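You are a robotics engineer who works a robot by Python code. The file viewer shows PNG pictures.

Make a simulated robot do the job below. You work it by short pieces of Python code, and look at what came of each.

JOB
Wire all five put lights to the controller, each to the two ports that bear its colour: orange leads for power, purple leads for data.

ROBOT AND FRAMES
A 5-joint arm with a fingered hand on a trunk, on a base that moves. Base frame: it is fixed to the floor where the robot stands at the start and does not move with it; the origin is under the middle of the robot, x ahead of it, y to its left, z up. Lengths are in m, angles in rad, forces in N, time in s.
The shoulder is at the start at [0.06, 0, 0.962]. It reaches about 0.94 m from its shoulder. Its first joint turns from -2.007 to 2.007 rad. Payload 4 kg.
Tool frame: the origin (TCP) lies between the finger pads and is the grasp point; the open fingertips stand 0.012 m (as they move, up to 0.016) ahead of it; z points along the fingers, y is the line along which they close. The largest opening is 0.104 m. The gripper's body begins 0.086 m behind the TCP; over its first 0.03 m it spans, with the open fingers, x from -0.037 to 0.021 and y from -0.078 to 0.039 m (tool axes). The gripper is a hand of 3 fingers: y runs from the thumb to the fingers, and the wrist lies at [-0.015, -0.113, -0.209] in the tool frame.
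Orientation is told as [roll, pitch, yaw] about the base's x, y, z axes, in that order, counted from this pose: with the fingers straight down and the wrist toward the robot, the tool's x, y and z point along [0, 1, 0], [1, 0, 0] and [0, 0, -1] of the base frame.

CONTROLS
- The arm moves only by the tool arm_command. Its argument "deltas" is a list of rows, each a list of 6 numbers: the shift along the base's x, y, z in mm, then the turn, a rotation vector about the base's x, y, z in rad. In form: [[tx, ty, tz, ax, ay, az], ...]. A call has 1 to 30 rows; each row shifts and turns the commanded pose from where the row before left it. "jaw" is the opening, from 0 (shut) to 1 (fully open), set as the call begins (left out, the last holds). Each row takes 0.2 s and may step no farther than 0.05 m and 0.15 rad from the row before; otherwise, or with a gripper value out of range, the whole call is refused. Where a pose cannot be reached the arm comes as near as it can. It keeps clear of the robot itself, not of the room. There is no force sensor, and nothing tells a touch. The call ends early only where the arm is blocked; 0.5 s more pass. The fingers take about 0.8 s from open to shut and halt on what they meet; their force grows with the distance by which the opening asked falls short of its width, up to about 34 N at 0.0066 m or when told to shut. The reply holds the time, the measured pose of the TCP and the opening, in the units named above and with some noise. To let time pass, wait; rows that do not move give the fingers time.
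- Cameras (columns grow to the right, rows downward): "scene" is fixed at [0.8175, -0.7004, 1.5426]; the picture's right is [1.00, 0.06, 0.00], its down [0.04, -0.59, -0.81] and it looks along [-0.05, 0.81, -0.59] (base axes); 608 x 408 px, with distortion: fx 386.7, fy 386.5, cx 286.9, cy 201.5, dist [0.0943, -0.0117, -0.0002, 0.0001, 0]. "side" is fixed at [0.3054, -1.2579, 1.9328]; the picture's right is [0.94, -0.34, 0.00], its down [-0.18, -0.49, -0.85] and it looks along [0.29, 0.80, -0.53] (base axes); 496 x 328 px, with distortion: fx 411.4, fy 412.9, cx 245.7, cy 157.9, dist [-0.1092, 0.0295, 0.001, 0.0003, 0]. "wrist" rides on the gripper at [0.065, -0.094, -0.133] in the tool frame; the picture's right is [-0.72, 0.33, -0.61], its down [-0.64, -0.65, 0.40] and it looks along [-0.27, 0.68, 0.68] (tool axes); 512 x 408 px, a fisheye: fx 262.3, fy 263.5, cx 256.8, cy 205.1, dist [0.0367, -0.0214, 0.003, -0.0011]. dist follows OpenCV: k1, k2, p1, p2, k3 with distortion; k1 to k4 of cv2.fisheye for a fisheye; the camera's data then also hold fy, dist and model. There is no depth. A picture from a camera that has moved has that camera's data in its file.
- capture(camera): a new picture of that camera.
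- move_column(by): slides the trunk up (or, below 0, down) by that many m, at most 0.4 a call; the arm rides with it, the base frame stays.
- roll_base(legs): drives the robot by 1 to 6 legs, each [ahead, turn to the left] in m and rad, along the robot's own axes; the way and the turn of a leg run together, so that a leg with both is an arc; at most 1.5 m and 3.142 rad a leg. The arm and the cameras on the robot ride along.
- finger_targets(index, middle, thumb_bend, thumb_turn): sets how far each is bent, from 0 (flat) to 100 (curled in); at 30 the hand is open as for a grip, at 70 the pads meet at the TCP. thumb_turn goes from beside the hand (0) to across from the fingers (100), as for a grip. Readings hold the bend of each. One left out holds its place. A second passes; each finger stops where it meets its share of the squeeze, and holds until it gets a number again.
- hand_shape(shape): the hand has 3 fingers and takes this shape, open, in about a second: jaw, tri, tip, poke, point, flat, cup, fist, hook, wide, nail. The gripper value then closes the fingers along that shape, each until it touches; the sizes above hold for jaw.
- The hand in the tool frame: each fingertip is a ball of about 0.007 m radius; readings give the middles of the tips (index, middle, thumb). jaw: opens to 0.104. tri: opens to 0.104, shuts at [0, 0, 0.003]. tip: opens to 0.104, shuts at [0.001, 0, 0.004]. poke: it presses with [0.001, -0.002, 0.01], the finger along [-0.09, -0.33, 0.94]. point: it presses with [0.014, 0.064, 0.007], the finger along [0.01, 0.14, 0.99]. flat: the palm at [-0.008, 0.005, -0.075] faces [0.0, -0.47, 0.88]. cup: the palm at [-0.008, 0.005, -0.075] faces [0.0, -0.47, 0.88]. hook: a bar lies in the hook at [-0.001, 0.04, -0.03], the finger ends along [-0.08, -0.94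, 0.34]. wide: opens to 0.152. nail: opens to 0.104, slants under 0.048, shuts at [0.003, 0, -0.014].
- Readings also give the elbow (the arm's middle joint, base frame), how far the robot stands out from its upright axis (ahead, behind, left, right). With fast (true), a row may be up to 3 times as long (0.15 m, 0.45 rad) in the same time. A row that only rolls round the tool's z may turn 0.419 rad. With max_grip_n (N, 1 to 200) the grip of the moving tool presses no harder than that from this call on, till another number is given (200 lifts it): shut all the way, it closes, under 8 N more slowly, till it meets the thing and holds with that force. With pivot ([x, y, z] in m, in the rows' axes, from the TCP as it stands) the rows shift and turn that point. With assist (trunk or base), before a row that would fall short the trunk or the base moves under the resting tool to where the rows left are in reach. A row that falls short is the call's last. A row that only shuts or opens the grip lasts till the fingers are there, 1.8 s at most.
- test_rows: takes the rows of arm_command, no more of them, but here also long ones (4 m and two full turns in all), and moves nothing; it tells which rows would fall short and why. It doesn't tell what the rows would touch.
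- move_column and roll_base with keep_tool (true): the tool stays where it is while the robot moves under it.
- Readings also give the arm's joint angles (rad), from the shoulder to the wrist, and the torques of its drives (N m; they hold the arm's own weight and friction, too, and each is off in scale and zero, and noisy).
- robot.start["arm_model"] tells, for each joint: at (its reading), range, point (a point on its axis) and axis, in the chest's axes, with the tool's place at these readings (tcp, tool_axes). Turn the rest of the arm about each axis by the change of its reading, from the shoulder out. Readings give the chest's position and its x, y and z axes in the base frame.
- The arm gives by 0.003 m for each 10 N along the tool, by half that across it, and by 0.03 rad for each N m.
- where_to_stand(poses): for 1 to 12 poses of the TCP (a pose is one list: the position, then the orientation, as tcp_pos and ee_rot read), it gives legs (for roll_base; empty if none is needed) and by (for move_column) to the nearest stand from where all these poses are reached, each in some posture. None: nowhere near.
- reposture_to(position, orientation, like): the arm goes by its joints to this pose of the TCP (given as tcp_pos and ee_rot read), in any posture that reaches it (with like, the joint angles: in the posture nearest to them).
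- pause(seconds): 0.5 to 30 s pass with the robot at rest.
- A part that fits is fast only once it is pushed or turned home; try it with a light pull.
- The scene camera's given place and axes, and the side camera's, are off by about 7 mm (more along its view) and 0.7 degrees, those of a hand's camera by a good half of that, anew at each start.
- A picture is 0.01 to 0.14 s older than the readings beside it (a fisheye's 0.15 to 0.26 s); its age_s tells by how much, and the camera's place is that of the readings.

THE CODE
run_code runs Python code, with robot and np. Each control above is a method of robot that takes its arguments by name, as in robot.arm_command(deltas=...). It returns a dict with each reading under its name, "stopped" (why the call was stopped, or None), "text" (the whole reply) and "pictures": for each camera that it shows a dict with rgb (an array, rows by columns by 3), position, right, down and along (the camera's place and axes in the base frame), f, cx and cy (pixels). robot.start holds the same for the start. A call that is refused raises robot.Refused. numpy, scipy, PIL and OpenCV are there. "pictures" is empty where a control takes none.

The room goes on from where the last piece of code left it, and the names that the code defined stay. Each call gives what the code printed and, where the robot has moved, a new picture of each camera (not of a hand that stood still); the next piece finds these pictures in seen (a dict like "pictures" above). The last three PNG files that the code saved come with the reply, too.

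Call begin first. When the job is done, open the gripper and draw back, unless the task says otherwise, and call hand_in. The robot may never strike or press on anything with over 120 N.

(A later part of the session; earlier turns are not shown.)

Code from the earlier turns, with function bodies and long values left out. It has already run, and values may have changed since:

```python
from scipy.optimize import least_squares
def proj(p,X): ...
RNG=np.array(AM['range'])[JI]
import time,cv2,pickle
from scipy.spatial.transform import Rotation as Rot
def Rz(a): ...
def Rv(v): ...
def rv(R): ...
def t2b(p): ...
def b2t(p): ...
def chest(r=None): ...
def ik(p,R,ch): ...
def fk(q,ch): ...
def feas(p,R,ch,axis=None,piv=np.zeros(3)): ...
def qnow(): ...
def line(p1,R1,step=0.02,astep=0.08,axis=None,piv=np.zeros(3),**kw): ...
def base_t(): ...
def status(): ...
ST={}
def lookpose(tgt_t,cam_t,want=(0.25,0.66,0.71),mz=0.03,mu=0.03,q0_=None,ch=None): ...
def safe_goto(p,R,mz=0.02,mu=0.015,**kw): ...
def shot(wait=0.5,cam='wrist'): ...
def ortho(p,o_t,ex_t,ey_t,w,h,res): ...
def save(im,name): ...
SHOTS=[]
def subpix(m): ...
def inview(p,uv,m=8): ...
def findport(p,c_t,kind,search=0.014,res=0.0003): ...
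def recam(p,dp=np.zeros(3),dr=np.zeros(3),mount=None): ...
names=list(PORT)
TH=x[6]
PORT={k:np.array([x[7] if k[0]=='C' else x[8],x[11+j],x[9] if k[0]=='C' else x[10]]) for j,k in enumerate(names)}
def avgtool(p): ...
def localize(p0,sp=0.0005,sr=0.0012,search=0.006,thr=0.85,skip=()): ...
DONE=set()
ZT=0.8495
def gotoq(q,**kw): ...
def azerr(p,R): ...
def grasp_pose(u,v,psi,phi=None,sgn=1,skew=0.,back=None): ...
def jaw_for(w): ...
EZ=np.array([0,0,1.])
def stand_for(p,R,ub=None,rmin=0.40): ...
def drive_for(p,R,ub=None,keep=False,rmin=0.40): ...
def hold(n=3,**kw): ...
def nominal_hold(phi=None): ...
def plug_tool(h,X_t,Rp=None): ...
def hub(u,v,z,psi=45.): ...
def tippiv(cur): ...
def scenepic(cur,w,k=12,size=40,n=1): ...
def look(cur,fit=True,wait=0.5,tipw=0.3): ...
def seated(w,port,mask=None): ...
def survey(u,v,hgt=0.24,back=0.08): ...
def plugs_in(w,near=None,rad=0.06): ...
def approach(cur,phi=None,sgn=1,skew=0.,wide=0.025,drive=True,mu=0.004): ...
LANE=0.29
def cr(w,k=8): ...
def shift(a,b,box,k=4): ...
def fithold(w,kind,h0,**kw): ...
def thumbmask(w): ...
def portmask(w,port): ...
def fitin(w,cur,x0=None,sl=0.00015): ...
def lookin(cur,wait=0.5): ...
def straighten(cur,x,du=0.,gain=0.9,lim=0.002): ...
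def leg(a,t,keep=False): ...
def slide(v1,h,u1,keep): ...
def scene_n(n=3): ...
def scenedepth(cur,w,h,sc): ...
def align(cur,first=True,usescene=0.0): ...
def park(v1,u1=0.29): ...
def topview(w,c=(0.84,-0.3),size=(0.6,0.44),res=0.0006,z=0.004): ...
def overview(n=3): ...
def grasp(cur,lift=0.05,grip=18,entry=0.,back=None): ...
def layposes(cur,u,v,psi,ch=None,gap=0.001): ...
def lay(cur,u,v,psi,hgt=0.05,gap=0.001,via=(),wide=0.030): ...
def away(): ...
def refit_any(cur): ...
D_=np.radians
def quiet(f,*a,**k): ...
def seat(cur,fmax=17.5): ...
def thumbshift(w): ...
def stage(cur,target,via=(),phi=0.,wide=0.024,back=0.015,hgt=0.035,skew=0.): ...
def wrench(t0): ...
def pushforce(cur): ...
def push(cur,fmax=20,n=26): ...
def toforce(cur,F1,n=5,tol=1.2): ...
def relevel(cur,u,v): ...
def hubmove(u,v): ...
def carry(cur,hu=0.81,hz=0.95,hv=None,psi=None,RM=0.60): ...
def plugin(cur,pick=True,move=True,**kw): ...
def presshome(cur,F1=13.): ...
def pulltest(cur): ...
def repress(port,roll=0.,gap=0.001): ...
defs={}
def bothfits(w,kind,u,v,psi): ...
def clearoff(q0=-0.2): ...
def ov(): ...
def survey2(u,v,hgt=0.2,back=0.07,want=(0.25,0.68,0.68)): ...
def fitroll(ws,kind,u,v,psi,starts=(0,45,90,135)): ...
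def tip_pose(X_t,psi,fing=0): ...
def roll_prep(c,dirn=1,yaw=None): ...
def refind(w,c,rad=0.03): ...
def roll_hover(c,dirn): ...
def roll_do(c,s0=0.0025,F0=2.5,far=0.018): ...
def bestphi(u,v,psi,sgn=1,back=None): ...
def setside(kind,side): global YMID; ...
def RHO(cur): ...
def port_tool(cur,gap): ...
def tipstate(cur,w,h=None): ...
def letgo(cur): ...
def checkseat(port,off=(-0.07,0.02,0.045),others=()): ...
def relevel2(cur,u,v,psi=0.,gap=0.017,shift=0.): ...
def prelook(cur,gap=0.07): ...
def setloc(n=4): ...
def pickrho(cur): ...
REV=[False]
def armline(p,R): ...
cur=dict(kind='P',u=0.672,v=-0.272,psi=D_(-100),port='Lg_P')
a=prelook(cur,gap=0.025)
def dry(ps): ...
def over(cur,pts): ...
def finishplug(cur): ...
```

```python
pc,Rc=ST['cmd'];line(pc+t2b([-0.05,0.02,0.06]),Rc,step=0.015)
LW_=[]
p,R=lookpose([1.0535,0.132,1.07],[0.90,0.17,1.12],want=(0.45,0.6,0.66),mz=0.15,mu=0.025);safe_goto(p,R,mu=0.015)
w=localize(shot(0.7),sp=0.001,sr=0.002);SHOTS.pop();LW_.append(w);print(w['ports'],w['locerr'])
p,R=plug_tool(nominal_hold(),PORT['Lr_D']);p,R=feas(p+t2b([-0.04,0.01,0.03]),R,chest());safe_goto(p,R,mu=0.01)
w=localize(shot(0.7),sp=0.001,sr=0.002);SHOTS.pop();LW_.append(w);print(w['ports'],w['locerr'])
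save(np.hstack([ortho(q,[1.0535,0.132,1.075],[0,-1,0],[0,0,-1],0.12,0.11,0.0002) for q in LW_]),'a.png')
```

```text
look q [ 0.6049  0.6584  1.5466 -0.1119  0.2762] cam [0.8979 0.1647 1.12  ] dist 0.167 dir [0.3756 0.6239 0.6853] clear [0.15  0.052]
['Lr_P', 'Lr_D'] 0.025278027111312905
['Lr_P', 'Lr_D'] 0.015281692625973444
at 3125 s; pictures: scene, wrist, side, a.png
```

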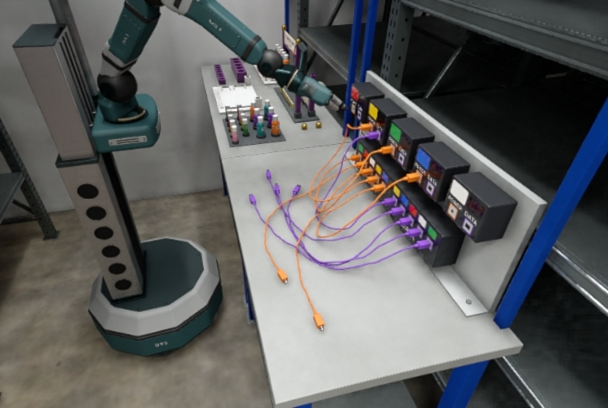

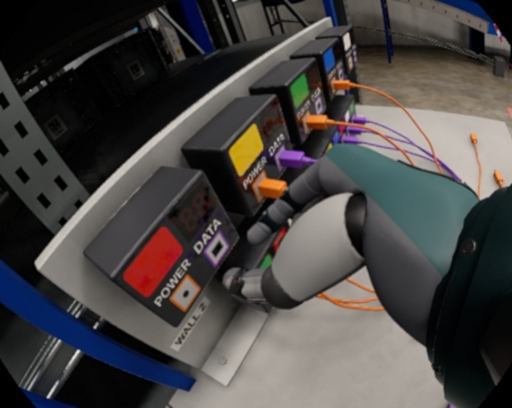

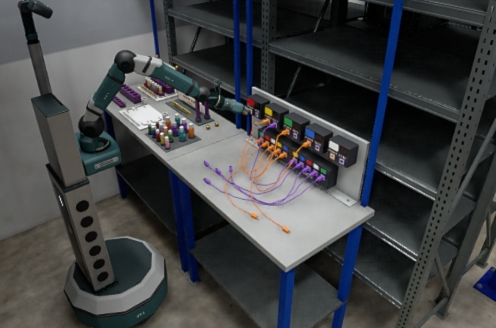

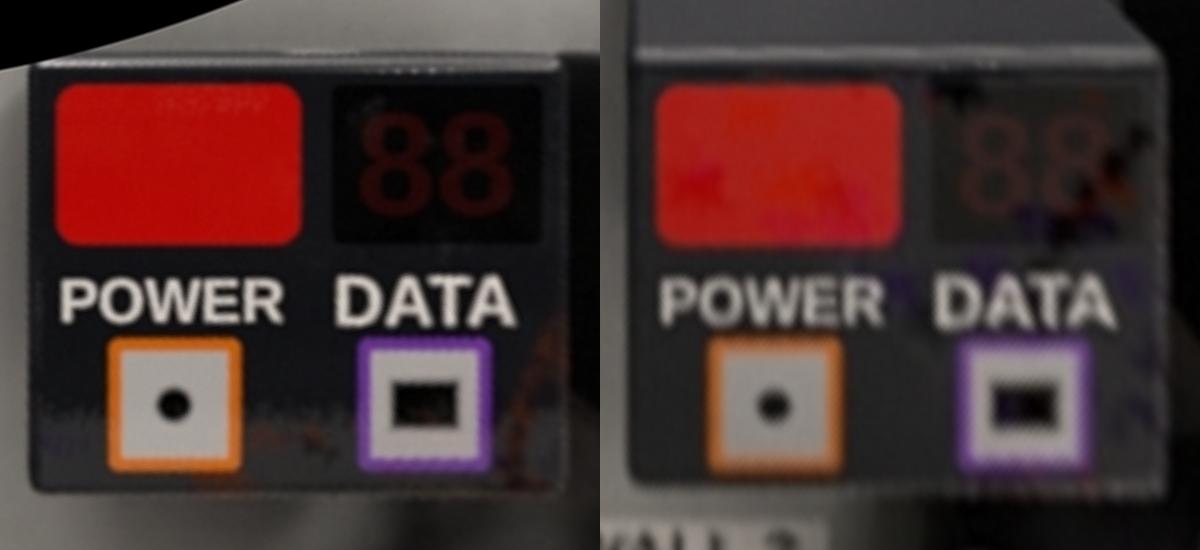

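```python
LSZ={'P':(0.0492,0.0126),'D':(0.0408,0.0126)};LOFF=np.array([0,0,0.0207])
def _gray(im): return im.astype(np.float32).min(2)
LT={k:_gray(ortho(LW_[0],PORT['Lr_'+k]+LOFF,[0,-1,0],[0,0,-1],LSZ[k][0]+0.00001,LSZ[k][1]+0.00001,0.0003)) for k in 'PD'}
s='''
def findlabel(p,port,search=0.0045,res=0.0003):
    k=port[-1];c=PORT[port]+LOFF;sx,sy=LSZ[k];cs=np.array([c+[0,a*sx/2,b*sy/2] for a in(-1,1) for b in(-1,1)])@Rz(TH).T
    if ((cs-p['position'])@p['along']).min()<0.01 or not inview(p,proj(p,cs),2).all(): return None
    d=c-b2t(p['position']);dist=np.linalg.norm(d)
    if dist>0.36 or d[0]/dist<0.22: return None
    n=int(round(search/res));im=_gray(ortho(p,c,[0,-1,0],[0,0,-1],sx+2*n*res+0.00001,sy+2*n*res+0.00001,res))
    px=dist/p['f'];bl=lambda comp:max(0.3,np.sqrt(max((0.9*px*np.sqrt(1+(comp/d[0])**2))**2-0.0006**2,0))/res)
    T=cv2.GaussianBlur(LT[k],(0,0),sigmaX=bl(d[1]),sigmaY=bl(d[2]))
    x,y,v=subpix(cv2.matchTemplate(im,T,cv2.TM_CCOEFF_NORMED));X=c+np.array([0,-(x-n)*res,-(y-n)*res])
    return proj(p,t2b(X)),v,X
def localize(p0,sp=0.0007,sr=0.0014,search=0.006,thr=0.85,skip=(),labels=True):
    q=dict(p0);q['tool']=avgtool(p0);p=recam(q);O=[]
    for k in names:
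        if not(k in skip or k in DONE):
            f=findport(p,PORT[k],k[-1],search)
            if f and f[1]>thr: O.append((k,f[0],f[1],PORT[k],0.1))
        if labels and k[0]=='L':
            f=findlabel(p,k)
            if f and f[1]>0.85: O.append((k.lower(),f[0],f[1],PORT[k]+LOFF,0.15))
    d=LOC0.copy();e=None
    if O:
        X=np.array([t2b(o[3]) for o in O]);U=np.array([o[1] for o in O]);S=np.array([o[4] for o in O])[:,None]
        g=lambda d:np.r_[((np.atleast_2d(proj(recam(q,d[:3],d[3:]),X))-U)/S).ravel(),(d-LOC0)/([sp]*3+[sr]*3)]
        o=least_squares(g,d,x_scale=1e-3,loss='soft_l1',f_scale=2.);d=o.x;e=(o.fun[:-6].reshape(-1,2)*S).round(2)
    p=recam(q,d[:3],d[3:]);p['ports']=[o[0] for o in O];p['locerr']=e;p['locd']=d;return p
'''
open('lib52.py','w').write(s);exec(s)
for q in LW_:
    for k in names:
        if k[0]=='L':
            f=findlabel(q,k)
            if f: print(k,'%.2f'%f[1],((f[2]-PORT[k]-LOFF)*1000).round(2))
    print()
raw=shot();SHOTS.pop()
for lb in (False,True):
    w=localize(raw,labels=lb);print(w['ports'],(w['locd']*1000).round(2),w['locerr'].tolist())
    for k in ('Ly_P','Ly_D','Lg_P'): seated(w,k)
```

```text
Lr_P 1.00 [ 0. -0. -0.]
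Lr_D 1.00 [ 0.  0. -0.]
Ly_P 0.98 [ 0.   -0.02  0.14]
Ly_D 0.98 [0.   0.03 0.14]
Lg_P 0.00 [ 0.    4.5  -0.49]

Lr_P 0.99 [ 0.    0.02 -0.06]
Lr_D 0.98 [ 0.    0.06 -0.1 ]
Ly_P 0.97 [0.   0.26 0.27]
Ly_D 0.88 [0.   0.81 0.5 ]

['Lr_P', 'Lr_D'] [-0.13 -0.41 -0.27 -0.25  0.02  0.15] [[0.03, 0.0], [-0.02, -0.01]]
Ly_P shoulder off mm [-0.42 -0.04  0.04] deg [ 2.4  1.4 -1.7] fit 4.4
Ly_D shoulder off mm [-0.42 -0.05  0.06] deg [-5.3  0.3  1.8] fit 3.2
Lg_P shoulder off mm [-0.31 -0.03  0.07] deg [-15.7   0.7   1.8] fit 4.5
['Lr_P', 'lr_p', 'Lr_D', 'lr_d', 'ly_p', 'ly_d'] [-0.29 -0.38 -0.14  0.3   0.13 -0.93] [[0.06, 0.01], [0.01, -0.03], [-0.07, 0.0], [-0.07, -0.07], [-0.01, 0.08], [0.16, -0.02]]
Ly_P shoulder off mm [-0.6  -0.04  0.04] deg [ 2.4  1.4 -1.6] fit 4.4
Ly_D shoulder off mm [-0.67 -0.05  0.06] deg [-5.2  0.3  1.9] fit 3.2
Lg_P shoulder off mm [-0.68 -0.03  0.07] deg [-15.7   0.7   1.8] fit 4.5
at 3125 s; pictures: scene, wrist, side
```

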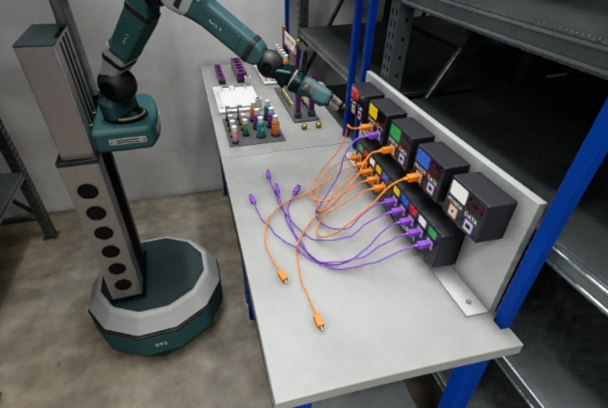

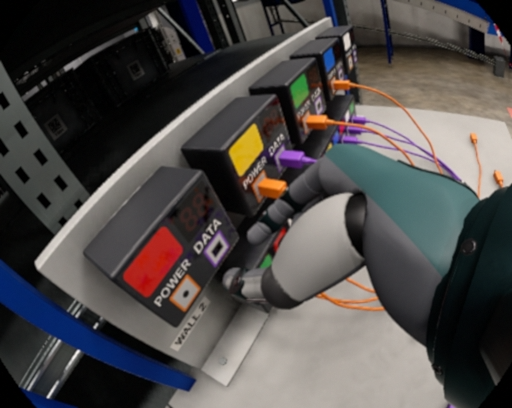

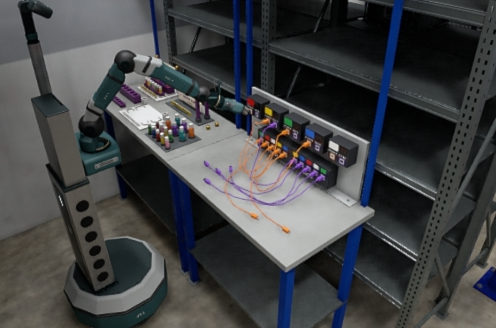

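```python
pc,Rc=ST['cmd'];line(pc+t2b([-0.08,0.0,0.02]),Rc,step=0.015)
w=survey2(0.79,0.07,hgt=0.22,back=0.07)
P=[q for q in plugs_in(w,(0.78,0.07),0.14) if q['kind']=='D'];ims=[]
for q in P: o_,im=bothfits(w,'D',q['u'],q['v'],q['psi']);ims.append(im)
save(np.hstack(ims),'b.png');save(topview(w,(0.80,0.03),(0.36,0.3),0.0004,z=0.008),'a.png')
```

```text
look q [ 0.5716  0.5371  1.7835  0.2247 -2.1328] cam [0.7323 0.1096 1.0695] dist 0.231 dir [0.2516 0.6844 0.6844] clear [0.088 0.163]
D u 0.8451 v 0.0468 psi 56.2 fit 3.7
D u 0.7828 v 0.0676 psi 80.8 fit 5.0
D u 0.7733 v 0.1550 psi 82.8 fit 4.3
D u 0.6962 v 0.0337 psi 92.5 fit 3.7
D flat [0.8451 0.0468 0.9806] 3.74 | side [0.8439 0.0478 0.9991] 4.51 psi 56
D flat [0.7829 0.0677 1.4095] 5.05 | side [0.7817 0.0685 1.4379] 4.26 psi 81
D flat [0.7733 0.155  1.4455] 4.29 | side [0.7725 0.1546 1.4666] 3.37 psi 83
D flat [0.6962 0.0337 1.6148] 3.67 | side [0.6965 0.0348 1.628 ] 4.12 psi 93
at 3135 s; pictures: scene, wrist, side, b.png, a.png
```

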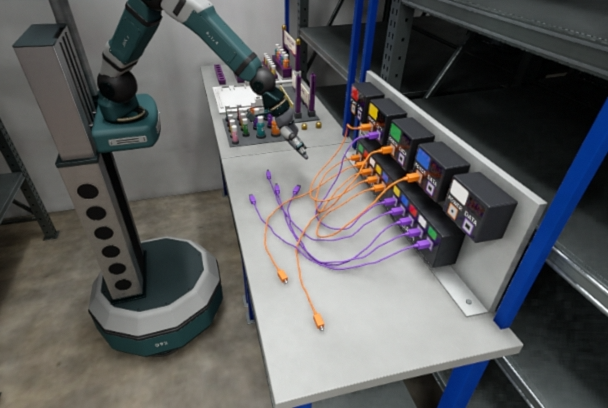

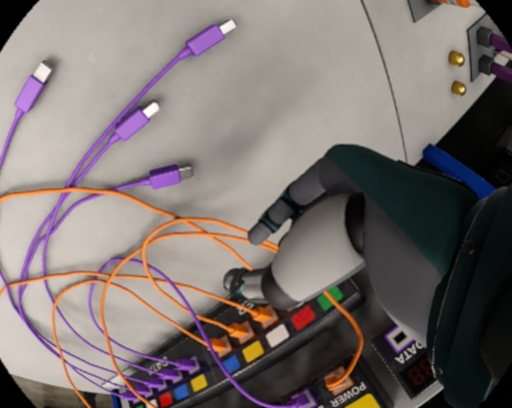

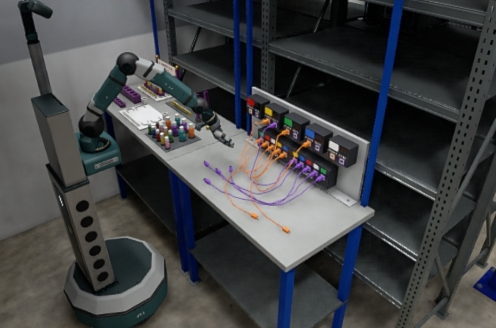

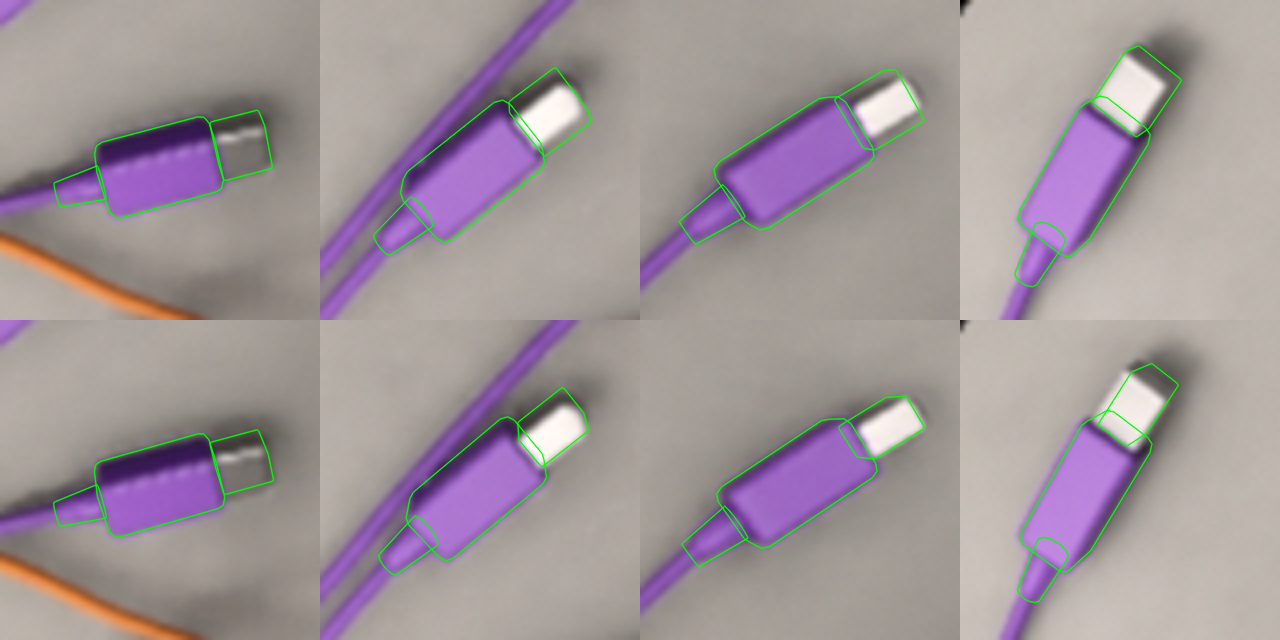

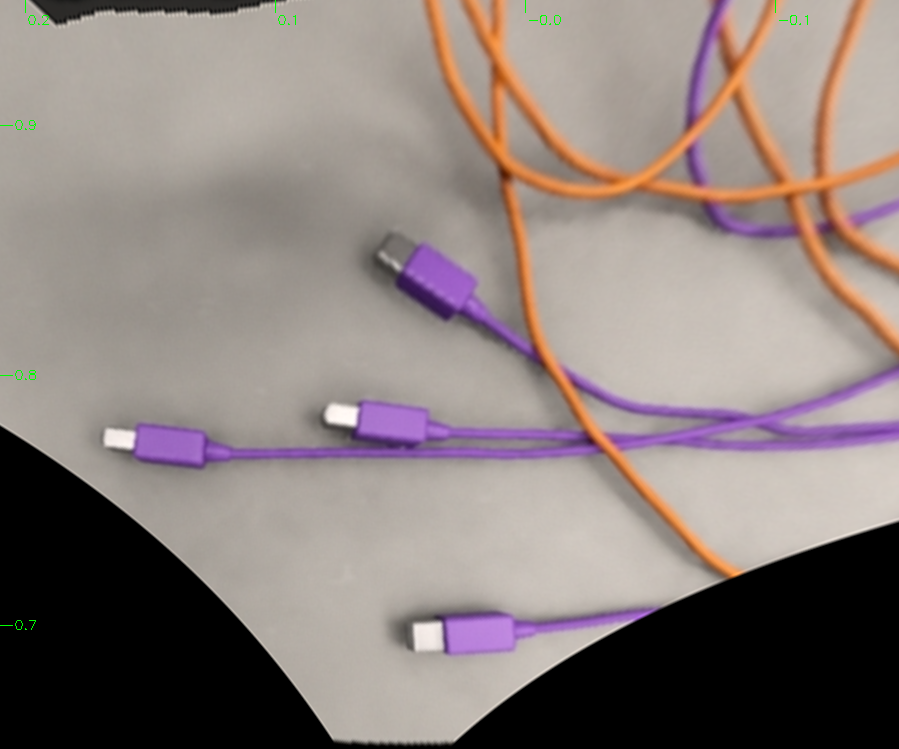

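```python
open('lib53.py','w').write('''
def swing(c,side,dist,at=0.004,yaw=None,z=0.009):
    """push the plug's front sideways with the index tip; side +1 pushes toward its left"""
    d=np.array([np.cos(c['psi']),np.sin(c['psi']),0]);n=side*np.array([-d[1],d[0],0]);X=np.array([c['u'],c['v'],ZT])-at*d
    yaw=np.arctan2(n[1],n[0])+np.pi if yaw is None else yaw
    hold(2,jaw=jaw_for(0.03));p,R=tip_pose(X-n*0.0195+[0,0,z],yaw)
    safe_goto(p+0.05*EZ,R,mz=0.01,mu=0.008);line(p+0.006*EZ,R,step=0.01)
    w=localize(shot());SHOTS.pop();off=(ST['cmd'][0]-w['tool2'][0])
    line(p+off,R,step=0.003);line(p+off+t2b(n)*(0.005+dist),R,step=0.004);pc,Rc=ST['cmd'];line(pc-t2b(n)*0.008,Rc,step=0.004);pc,Rc=ST['cmd'];line(pc+0.05*EZ,Rc,step=0.012)
''');exec(open('lib53.py').read())
REV[0]=True;p,R=grasp_pose(0.70,-0.312,D_(-102));drive_for(p,R,ub=0.345);REV[0]=False
c=dict(kind='P',u=0.7155,v=-0.3141,psi=D_(-77.4))
swing(c,-1,0.016)
gotoq([-0.6,0.1,1.85,1.2,-1.9]);w=localize(shot());SHOTS.pop();P=plugs_in(w,(0.72,-0.36),0.15)
```

```text
stand [ 0.3462 -0.4523 -0.0051] wanted 0.345 -0.453 az err deg 0.31
P u 0.7561 v -0.4534 psi -87.7 fit 3.0
P u 0.6965 v -0.3149 psi -91.0 fit 3.0
at 3190 s; pictures: scene, wrist, side
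```

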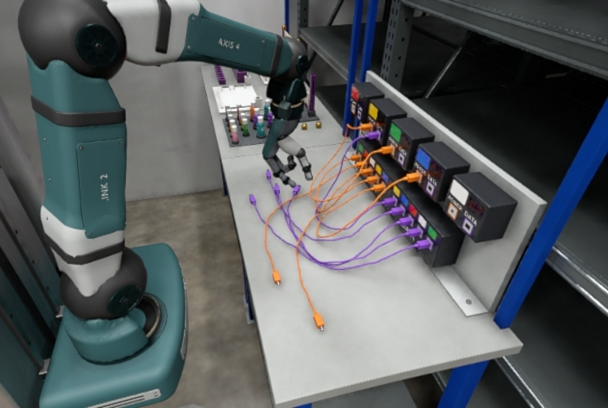

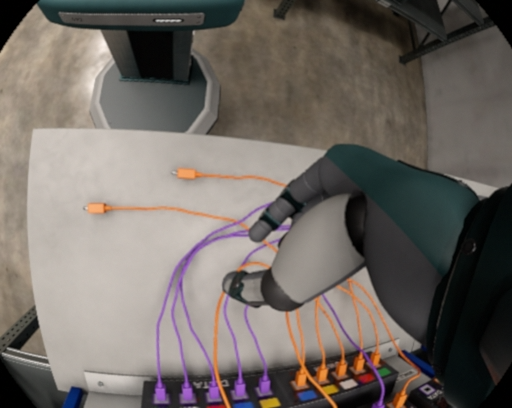

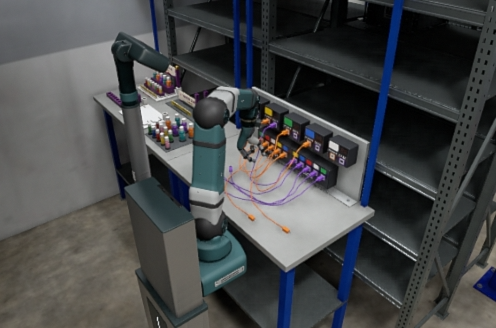

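```python
c=min(P,key=lambda q:np.hypot(q['u']-0.69,q['v']+0.315))
swing(c,-1,0.012,at=0.002)
gotoq([-0.6,0.1,1.85,1.2,-1.9]);w=localize(shot());SHOTS.pop();P=plugs_in(w,(0.69,-0.31),0.05);c=P[0]
cur=dict(kind='P',u=c['u'],v=c['v'],psi=c['psi'],port='Lr_P')
REV[0]=True;p,R=grasp_pose(cur['u'],cur['v'],cur['psi']);print('az err',np.degrees(azerr(p,R)),stand_for(p,R,0.345))
if abs(azerr(p,R))>D_(1.5): drive_for(p,R,ub=0.345);gotoq([-0.7,0.1,1.8,1.2,-1.9])
print(ik(*feas(p,R,chest()),chest()))
a=approach(cur,drive=False,wide=0.024);w=localize(shot());SHOTS.pop();o_,im=bothfits(w,'P',cur['u'],cur['v'],cur['psi']);save(np.hstack([a,cv2.resize(im,(225,450))]),'a.png')
print('az err',np.degrees(azerr(*grasp_pose(cur['u'],cur['v'],cur['psi']))))
```

```text
P u 0.6820 v -0.3149 psi -96.1 fit 2.9
az err -2.466141908527691 (0.345, np.float64(-0.4840222788940519))
stand [ 0.343  -0.4838 -0.0041] wanted 0.345 -0.484 az err deg -0.18
(array([-0.7089,  1.0156,  1.5115,  1.6839, -1.9982]), np.float64(0.556398642851381))
hover fit [ 0.6809 -0.3151 -1.6832] psi -96.4 e 3.9 moved mm [-1.1 -0.2]
P flat [ 0.681  -0.315  -1.6816] 3.72 | side [ 0.6825 -0.3133 -1.6824] 4.06 psi -96
az err 0.13795948821385845
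at 3253 s; pictures: scene, wrist, side, a.png
```

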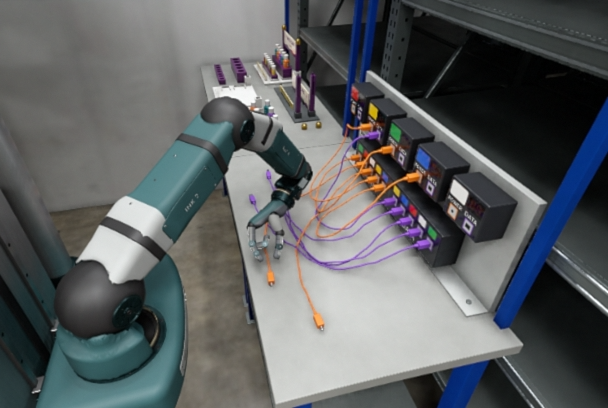

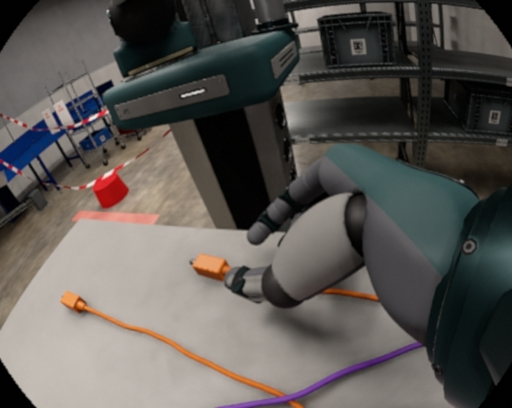

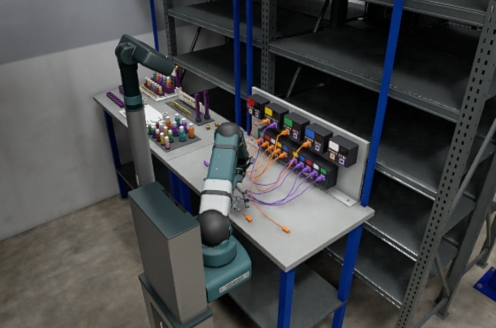

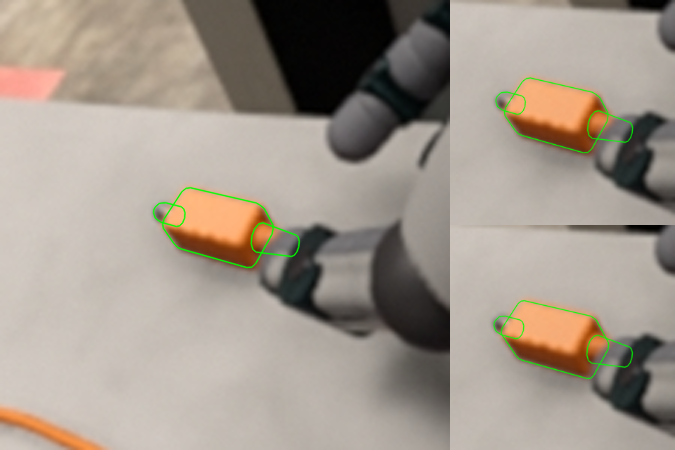

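```python
b=grasp(cur,lift=0.05,back=0.0185);REV[0]=False;save(b,'a.png')
hub(0.70,-0.24,0.98,-125.);hub(0.70,-0.13,1.03,170.);hub(0.73,-0.08,1.05,80.)
b_=base_t();leg((LANE-b_[0])/np.cos(b_[2]),0,True);slide(0.0,np.pi/2,LANE,True)
hub(0.76,-0.03,1.19,80.);hubmove(0.77,0.27);status()
```

```text
before closing: off mm [-0.5  0.9  2.8] [-1.  -0.1  0.7] w 0.0249 tq [-0.75, -19.79, -4.85, 0.95, 0.05]
held width 0.0104 [[0.0009, 0.0117, 0.0038], [-0.0095, -0.0017, -0.0596], [0.0002, -0.0126, 0.0028]]
hold shoulder [ 2.21 -0.04 -0.95] tip [10.99  0.41 -1.25] roll,pitch,yaw [-2.3  2.   2.9] fit 4.0
tcp_t [0.7698 0.2705 1.191 ] err mm [-0.2101  0.4684  1.    ] deg [ 0.07 -0.07  0.23] base [ 0.3072 -0.0006  1.5329] chest z 1.0967 w 0.0101 q [1.176 0.342 1.267 1.531 1.203]
at 3308 s; pictures: scene, wrist, side, a.png
```

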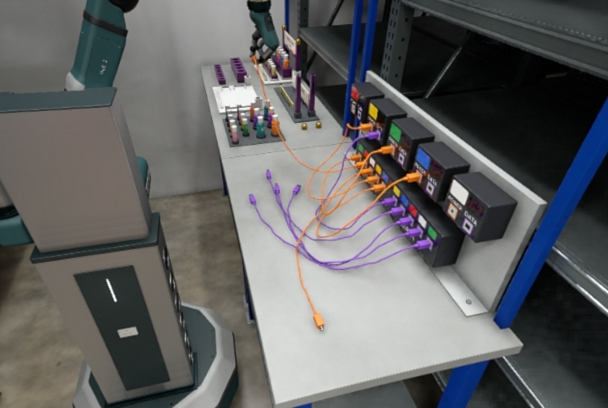

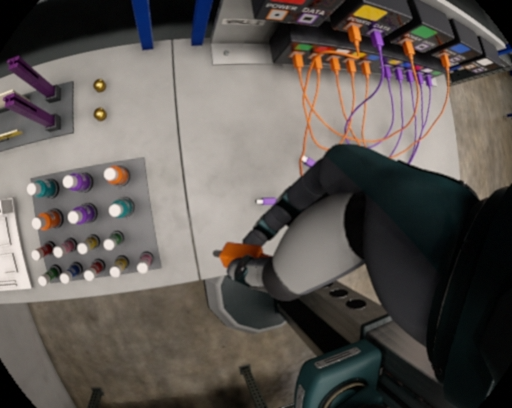

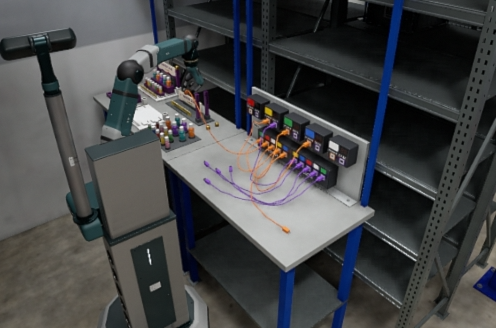

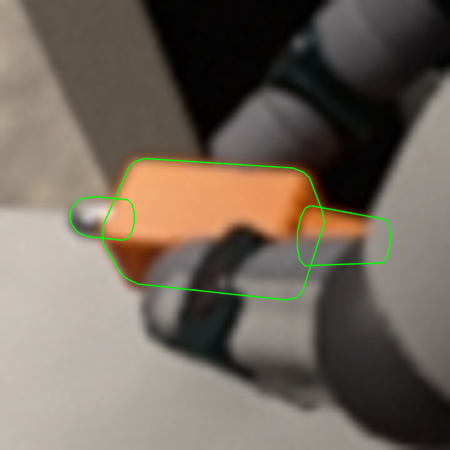

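```python
s=defs['carry'][1].replace("if b[0]>LANE+0.015: leg","if b[0]>LANE+0.015 and abs(b[2])<0.5: leg");open('lib54.py','w').write(s);exec(s)
carry(cur,hz=1.08,hu=0.79,hv=0.31,psi=60.,RM=0.61);status()
over(cur,[(0.93,0.19,1.13)]);cur['bg']=scene_n()['rgb']
a=prelook(cur,gap=0.025);save(a,'a.png');status()
```

```text
hubs 0.79 0.31, 0.79 0.35 stand -0.00 -> 0.31 -> 0.73
stand [ 0.3316  0.7292 -0.0161] wanted 0.326 0.733 az err deg 0.04
tcp_t [0.7834 0.3479 1.0796] err mm [0. 0. 0.] deg [0. 0. 0.] base [ 0.3316  0.7292 -0.0161] chest z 1.0961 w 0.0103 q [0.801 0.604 1.182 1.358 0.351]
hold shoulder [2.61 0.41 1.88] tip [11.35  1.11  2.7 ] roll,pitch,yaw [ 0.1 -5.3  4.6] fit 4.4
rho 11.5 az err 0.5 D 0.688
tcp_t [0.9981 0.1586 1.0671] err mm [ 0.2308  0.8273 -1.3343] deg [0.2  0.06 0.04] base [ 0.3315  0.7292 -0.0161] chest z 1.0961 w 0.0103 q [0.784 0.885 1.079 0.115 1.197]
at 3378 s; pictures: scene, wrist, side, a.png
```

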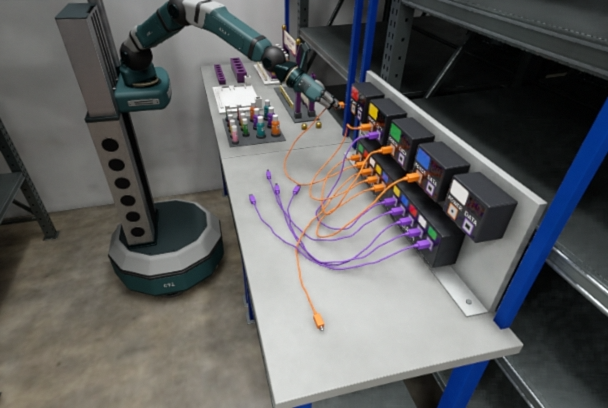

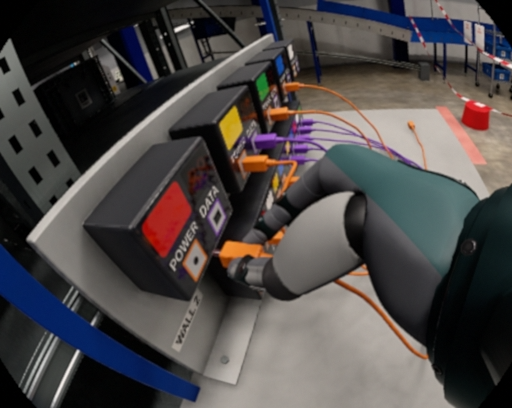

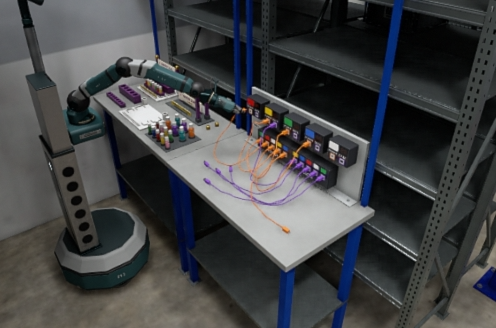

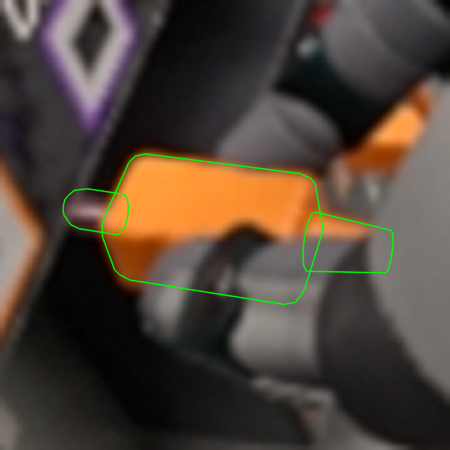

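```python
pc,Rc=ST['cmd'];line(pc+t2b([-0.035,0.0,0.0]),Rc,step=0.012);leg(0.02,0);print(base_t())
pickrho(cur);finishplug(cur);status()
```

```text
[ 0.348   0.7305 -0.0151]
rho 10.0 az err 0.4 D 0.671
tip [-20.49   1.01  -1.2 ] ang [-1.2  0.5 -0.1] | by hand [-20.23   0.62  -0.68] | fit 3.9 n5 lag [-
tip [-12.24  -0.35   2.08] ang [-0.  -0.4 -0. ] | by hand [-12.38  -0.34   1.47] | fit 4.4 n4 lag [-
hold shoulder [2.47 0.68 1.84] tip [11.19  1.49  2.71] roll,pitch,yaw [-0.2 -5.7  5.3] thumb -1.84
scene depth shift -0.50 mm n 39 rms 7.1 [109.   4.]
tip [-2.62  0.03 -0.67] ang [ 0.4 -0.6 -0.1] | by hand [-2.62  0.03 -0.67] | fit 0.0 n3 lag [-0.2  0
tip [-2.67 -0.06 -0.65] ang [ 0.4 -0.6 -0.1] | by hand [-2.67 -0.06 -0.65] | fit 0.0 n3 lag [-0.   0
tip [-2.77  0.05  0.41] ang [ 0.5 -0.6 -0. ] | by hand [-2.77  0.05  0.41] | fit 0.0 n3 lag [0.1 0.7
  0.63 [ 2.  1.7 -0.2] 0.3N | 1.43 [ 1.2 2.4 -0.6] 2.2N | 2.43 [0.9 0.6 0.1] 3.8N | 3.28 [ 1.1 0. -0.1] 5.3N | 4.01 [ 1.5 1.1 -1.4] 5.3N | 4.31 [ 2.5 2.7 -2. ] 7.5N | 4.47 [ 3.  1.5 -2. ] 9.2N | 5.08 [2.9 2.4 0.2] 10.8N | 8.53 [ 3.1 -0.  0.5] 8.3N | 9.31 [ 3.7 -1.  0.9] 10.4N | 9.46 [ 3.7 -1.8 1.2] 13.2N
push ends: ok True force [13.2 -1.3 -1.2] [[0.0012, 0.0117, 0.0042], [-0.0095, -0.0017, -0.0596], [0.0006, -0.0115, 0.002]]
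ymid-thumb 2.09 thumb -1.89 | hold shoul
depth 9.26 off [-0.04  0.02] ang [ 5.5 -2.4 -1.3] F -2.3 fit ... pull -2.4 N at depth 9.3 holds True ; home at 9.6
Lr_P shoulder off mm [-0.37 -0.14  0.08] deg [14.2  0.2 -0.7] fit 4.2
tcp_t [0.9771 0.1493 1.0856] err mm [-1.4085 -0.6379 -0.5744] deg [-0.08 -0.24 -0.24] base [ 0.348   0.7305 -0.0151] chest z 1.0962 w 0.0232 q [0.827 0.845 0.99  0.438 1.197]
at 3411 s; pictures: scene, wrist, side, a.png
```

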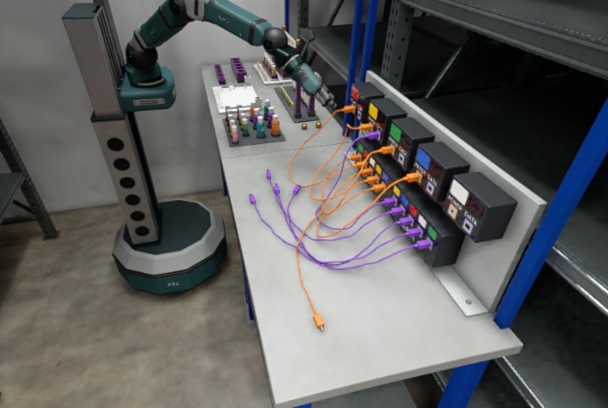

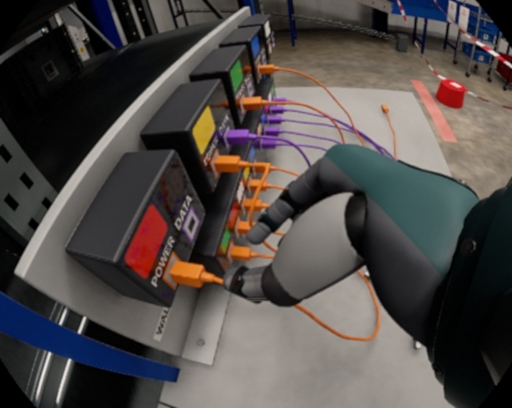

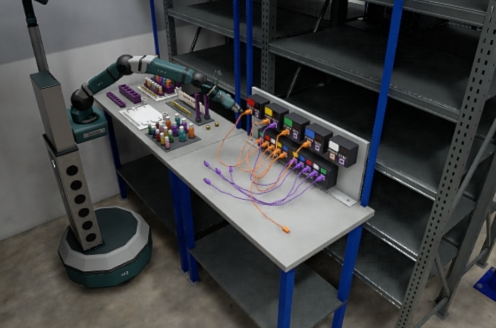

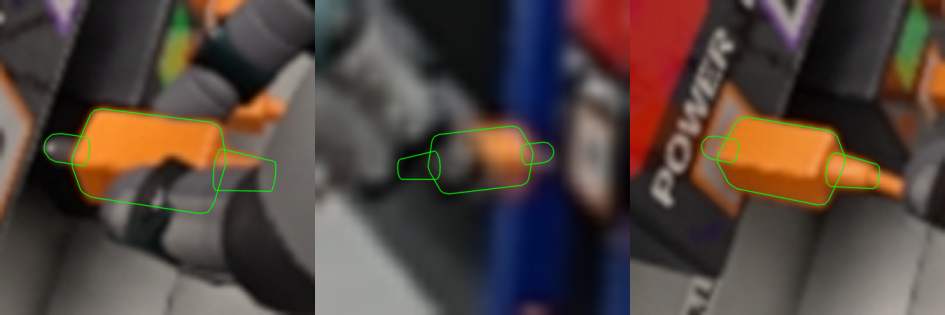

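```python
pc,Rc=ST['cmd'];line(pc+t2b([-0.05,0.02,0.06]),Rc,step=0.015)
gotoq([0.55,0.05,1.75,1.1,1.0]);ov()
```

```text
at 3416 s; pictures: scene, wrist, side, o.png, s.png
```

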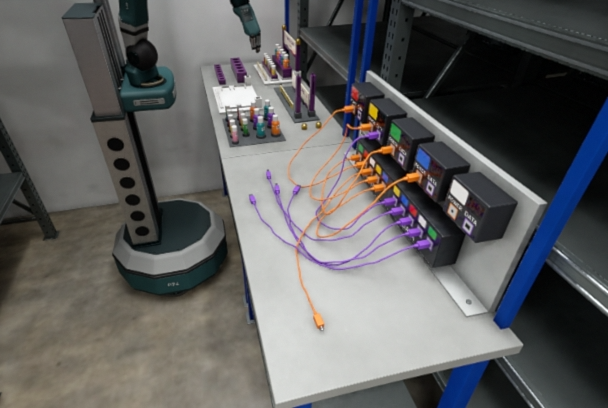

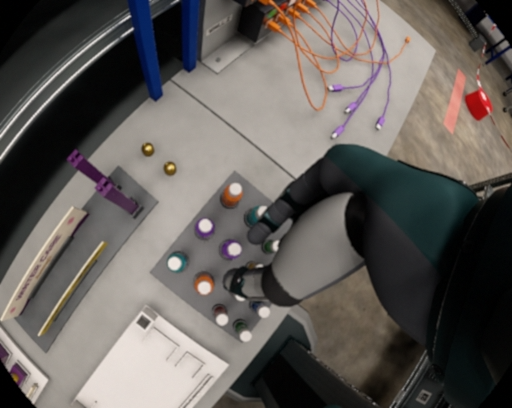

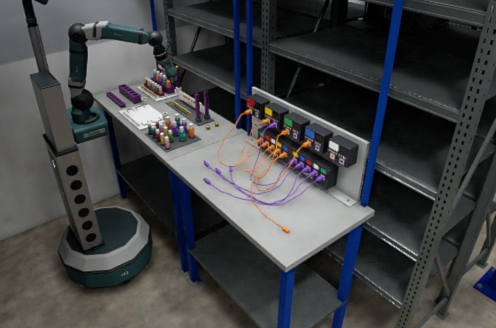

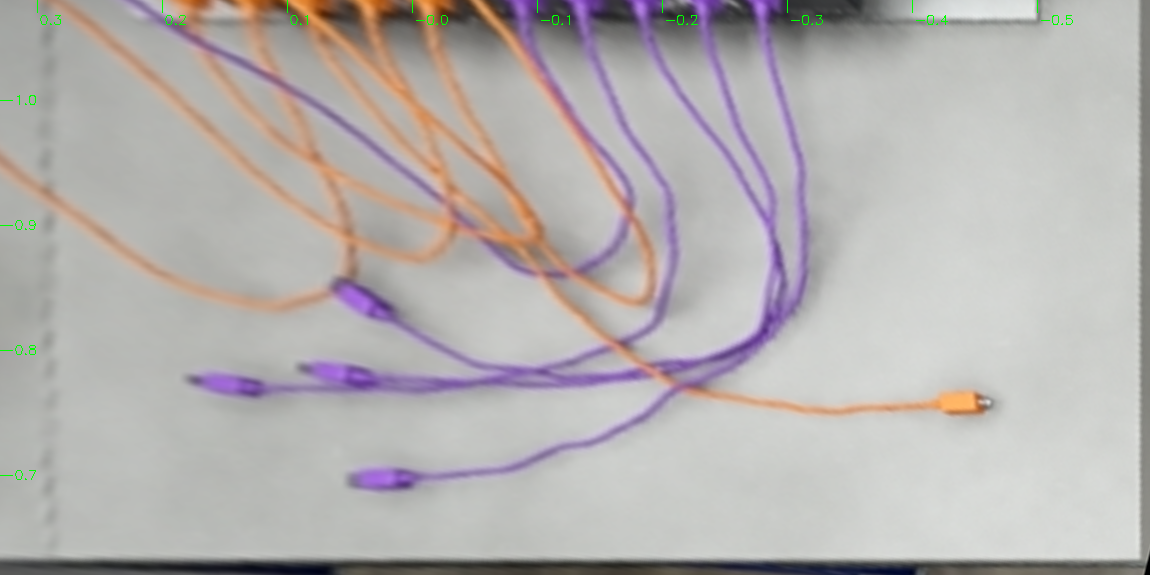

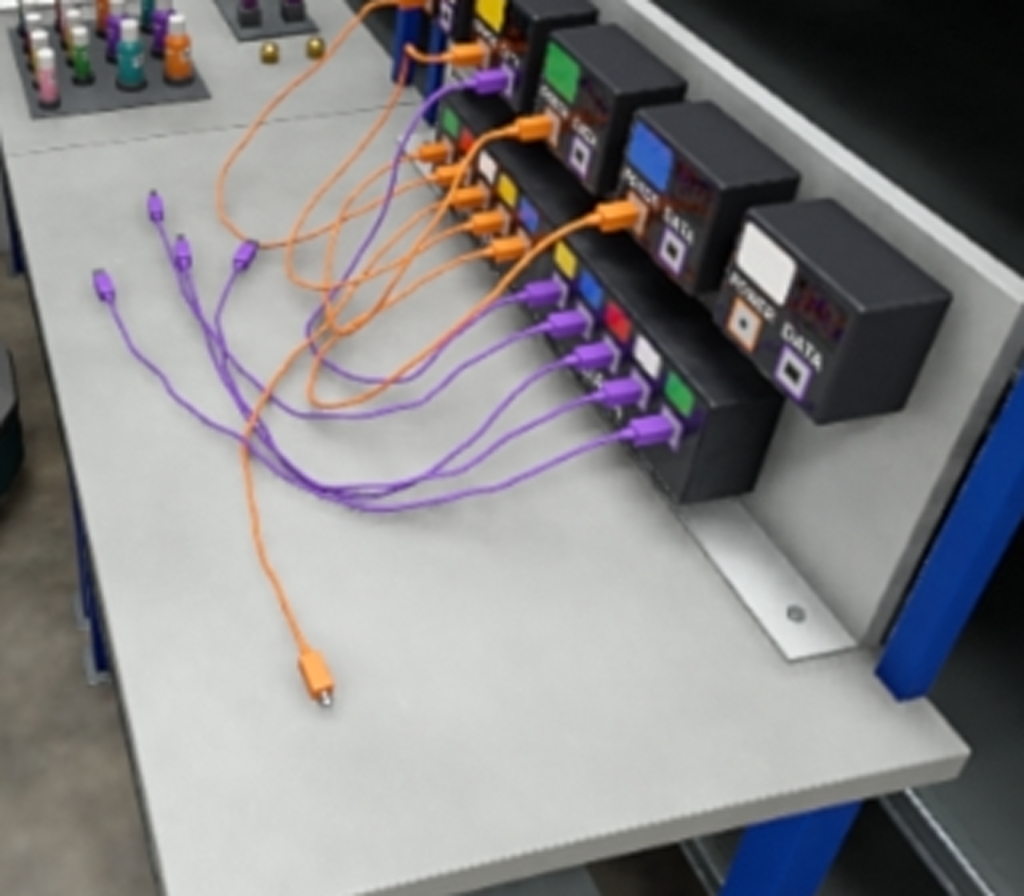

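```python
n=nominal_hold()
for ph in (53,58):
  n=nominal_hold(D_(ph))
  for r,y in [(0,0),(-2,3),(-2,5),(2,3),(4,2.4),(-6,0),(6,0),(0,8),(0,-8)]:
    h=(n[0],n[1]@Rot.from_euler('xyz',[r,0,y],degrees=True).as_matrix())
    p,R=plug_tool(h,PORT['Lb_D'],Rz(TH)@Rv([np.pi/2,0,0]));W,az=armline(p,R);s_=stand_for(p,R,0.345)
    ch=(t2b([s_[0],s_[1],1.096]),Rz(TH));q,Dd=ik(p,R,ch)
    print(ph,'roll',r,'yaw',y,np.round(s_,3),W.round(3),'az %.1f'%np.degrees(az),'q5 %.1f'%np.degrees(q[4]),round(Dd,3))
print(np.degrees(RNG[4]),[ (j.get('range')) for j in (robot.start['arm_model']['joints'] if 'joints' in robot.start['arm_model'] else [])])
```

```text
53 roll 0 yaw 0 [ 0.345 -0.758] [ 0.858 -0.417  1.162] az 37.0 q5 -180.0 0.571
53 roll -2 yaw 3 [ 0.345 -0.802] [ 0.864 -0.421  1.168] az 39.7 q5 -175.7 0.601
53 roll -2 yaw 5 [ 0.345 -0.821] [ 0.868 -0.421  1.175] az 40.8 q5 -174.0 0.617
53 roll 2 yaw 3 [ 0.345 -0.76 ] [ 0.864 -0.412  1.176] az 37.1 q5 -179.7 0.581
53 roll 4 yaw 2.4 [ 0.345 -0.734] [ 0.863 -0.408  1.178] az 35.4 q5 177.7 0.568
53 roll -6 yaw 0 [ 0.345 -0.812] [ 0.858 -0.428  1.149] az 40.3 q5 -174.3 0.596
53 roll 6 yaw 0 [ 0.345 -0.699] [ 0.858 -0.404  1.174] az 33.1 q5 173.7 0.546
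53 roll 0 yaw 8 [ 0.345 -0.829] [ 0.876 -0.417  1.188] az 41.3 q5 -173.4 0.633
53 roll 0 yaw -8 [ 0.345 -0.712] [ 0.844 -0.417  1.134] az 33.9 q5 174.4 0.53
58 roll 0 yaw 0 [ 0.345 -0.678] [ 0.849 -0.401  1.162] az 32.0 q5 180.0 0.527
58 roll -2 yaw 3 [ 0.345 -0.715] [ 0.855 -0.405  1.169] az 34.6 q5 -175.8 0.551
58 roll -2 yaw 5 [ 0.345 -0.731] [ 0.859 -0.405  1.176] az 35.6 q5 -174.3 0.564
58 roll 2 yaw 3 [ 0.345 -0.676] [ 0.855 -0.396  1.176] az 31.9 q5 179.9 0.536
58 roll 4 yaw 2.4 [ 0.345 -0.652] [ 0.853 -0.392  1.178] az 30.1 q5 177.2 0.525
58 roll -6 yaw 0 [ 0.345 -0.729] [ 0.849 -0.412  1.151] az 35.5 q5 -173.9 0.548
58 roll 6 yaw 0 [ 0.345 -0.623] [ 0.849 -0.388  1.172] az 27.9 q5 173.4 0.507
58 roll 0 yaw 8 [ 0.345 -0.733] [ 0.866 -0.401  1.19 ] az 35.8 q5 -174.2 0.576
58 roll 0 yaw -8 [ 0.345 -0.642] [ 0.835 -0.401  1.133] az 29.3 q5 175.1 0.494
[-172.0002  172.0002] []
at 3416 s; pictures: none, as the robot has not moved
```

```python
s='''
Q5LIM=[None]
if 'feas0' not in globals(): feas0=feas
def feas(p,R,ch,axis=None,piv=np.zeros(3)):
    p1,R1=feas0(p,R,ch,axis,piv)
    if Q5LIM[0] is None: return p1,R1
    q,D=ik(p1,R1,ch)
    if Q5LIM[0]<=q[4]<2.0: return p1,R1
    P=p+R@piv
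    def f(x):
        a,b=fk(np.r_[x,Q5LIM[0]],ch);return np.r_[(a+b@piv-P)*1000,b2t(rv(b@R.T))*[0.25,1,0.6]]
    o=least_squares(f,q[:4]);return fk(np.r_[o.x,Q5LIM[0]],ch)
def rho_up(cur,q5=-2.965):
    """smallest roll past 90 deg that the wrist allows"""
    for r in np.radians(np.arange(90,108,0.25)):
        cur['rho']=r;p,R=port_tool(cur,0.);s_=stand_for(p,R,0.34);q,D=ik(p,R,(t2b([s_[0],s_[1],chest()[0][2]]),Rz(TH)))
        if q5<q[4]<0: break
    print('rho %.1f stand'%np.degrees(r),np.round(s_,3),'D %.3f'%D)
'''
open('lib55.py','w').write(s);exec(s)
setside('D',1)
cur=dict(kind='D',u=0.7725,v=0.1546,psi=D_(84),port='Lb_D')
a=approach(cur,phi=D_(55));b=grasp(cur);save(np.hstack([a,b]),'a.png');status();rho_up(cur)
```

```text
stand [ 0.2861 -0.2898 -0.0131] wanted 0.290 -0.286 az err deg -0.25
hover fit [0.7727 0.1551 1.4492] psi 83.0 e 3.4 moved mm [0.2 0.5]
yaw left over 0.1
before closing: off mm [-0.1  0.8  5.4] [-0.2  1.4 -0.5] w 0.0231 tq [-0.27, -17.52, -3.69, -0.88, 0.0]
held width 0.0086 [[0.0016, 0.0105, 0.0033], [-0.0079, -0.0032, -0.0589], [0.0011, -0.0131, 0.0027]]
hold shoulder [ 0.64 -0.1  -0.85] tip [12.6   0.33 -1.76] roll,pitch,yaw [-2.1  4.3  2.1] fit 3.0
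tcp_t [0.7701 0.1359 0.9103] err mm [0.1187 1.3252 1.7585] deg [-0.07  0.03 -0.06] base [ 0.2861 -0.2898 -0.0141] chest z 1.0949 w 0.0086 q [-0.735  0.675  2.162 -0.822  1.204]
rho 96.5 stand [ 0.34  -0.773] D 0.568
at 3448 s; pictures: scene, wrist, side, a.png
```

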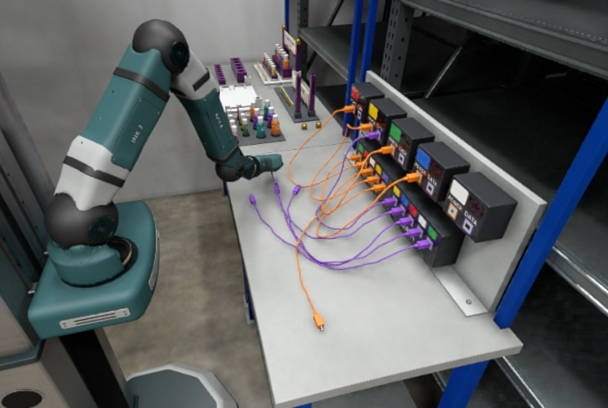

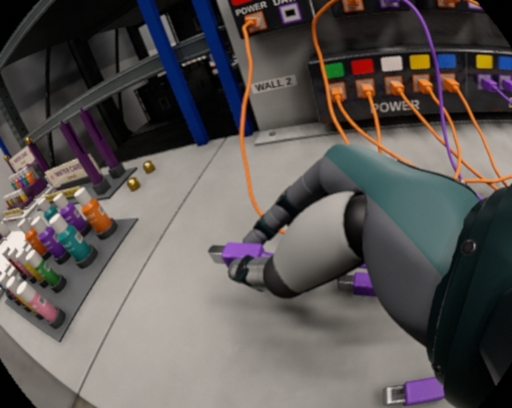

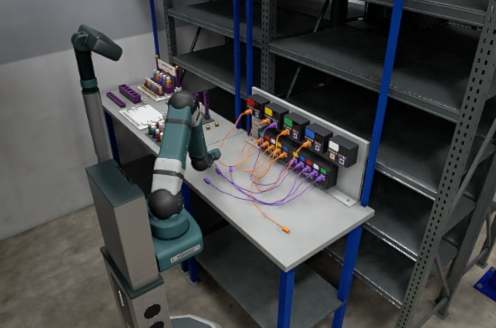

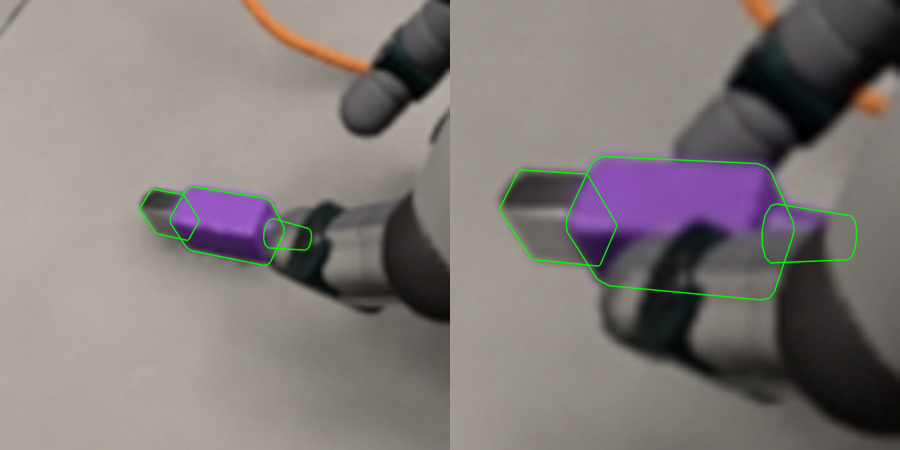

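```python
hub(0.745,0.09,1.03,90.);hub(0.72,-0.15,1.08,150.);hub(0.74,-0.40,1.06,205.);status()
w=localize(shot());SHOTS.pop()
save(cv2.resize(scene_n(2)['rgb'].astype(np.uint8)[110:390,200:540],None,fx=3,fy=3,interpolation=cv2.INTER_CUBIC),'s.png')
```

```text
tcp_t [ 0.7379 -0.4012  1.061 ] err mm [-2.1219 -1.1897  1.    ] deg [-0.01  0.01 -0.19] base [ 0.2861 -0.2898 -0.0141] chest z 1.0949 w 0.0093 q [ 0.183  0.155  1.892  1.094 -1.527]
at 3466 s; pictures: scene, wrist, side, s.png
```

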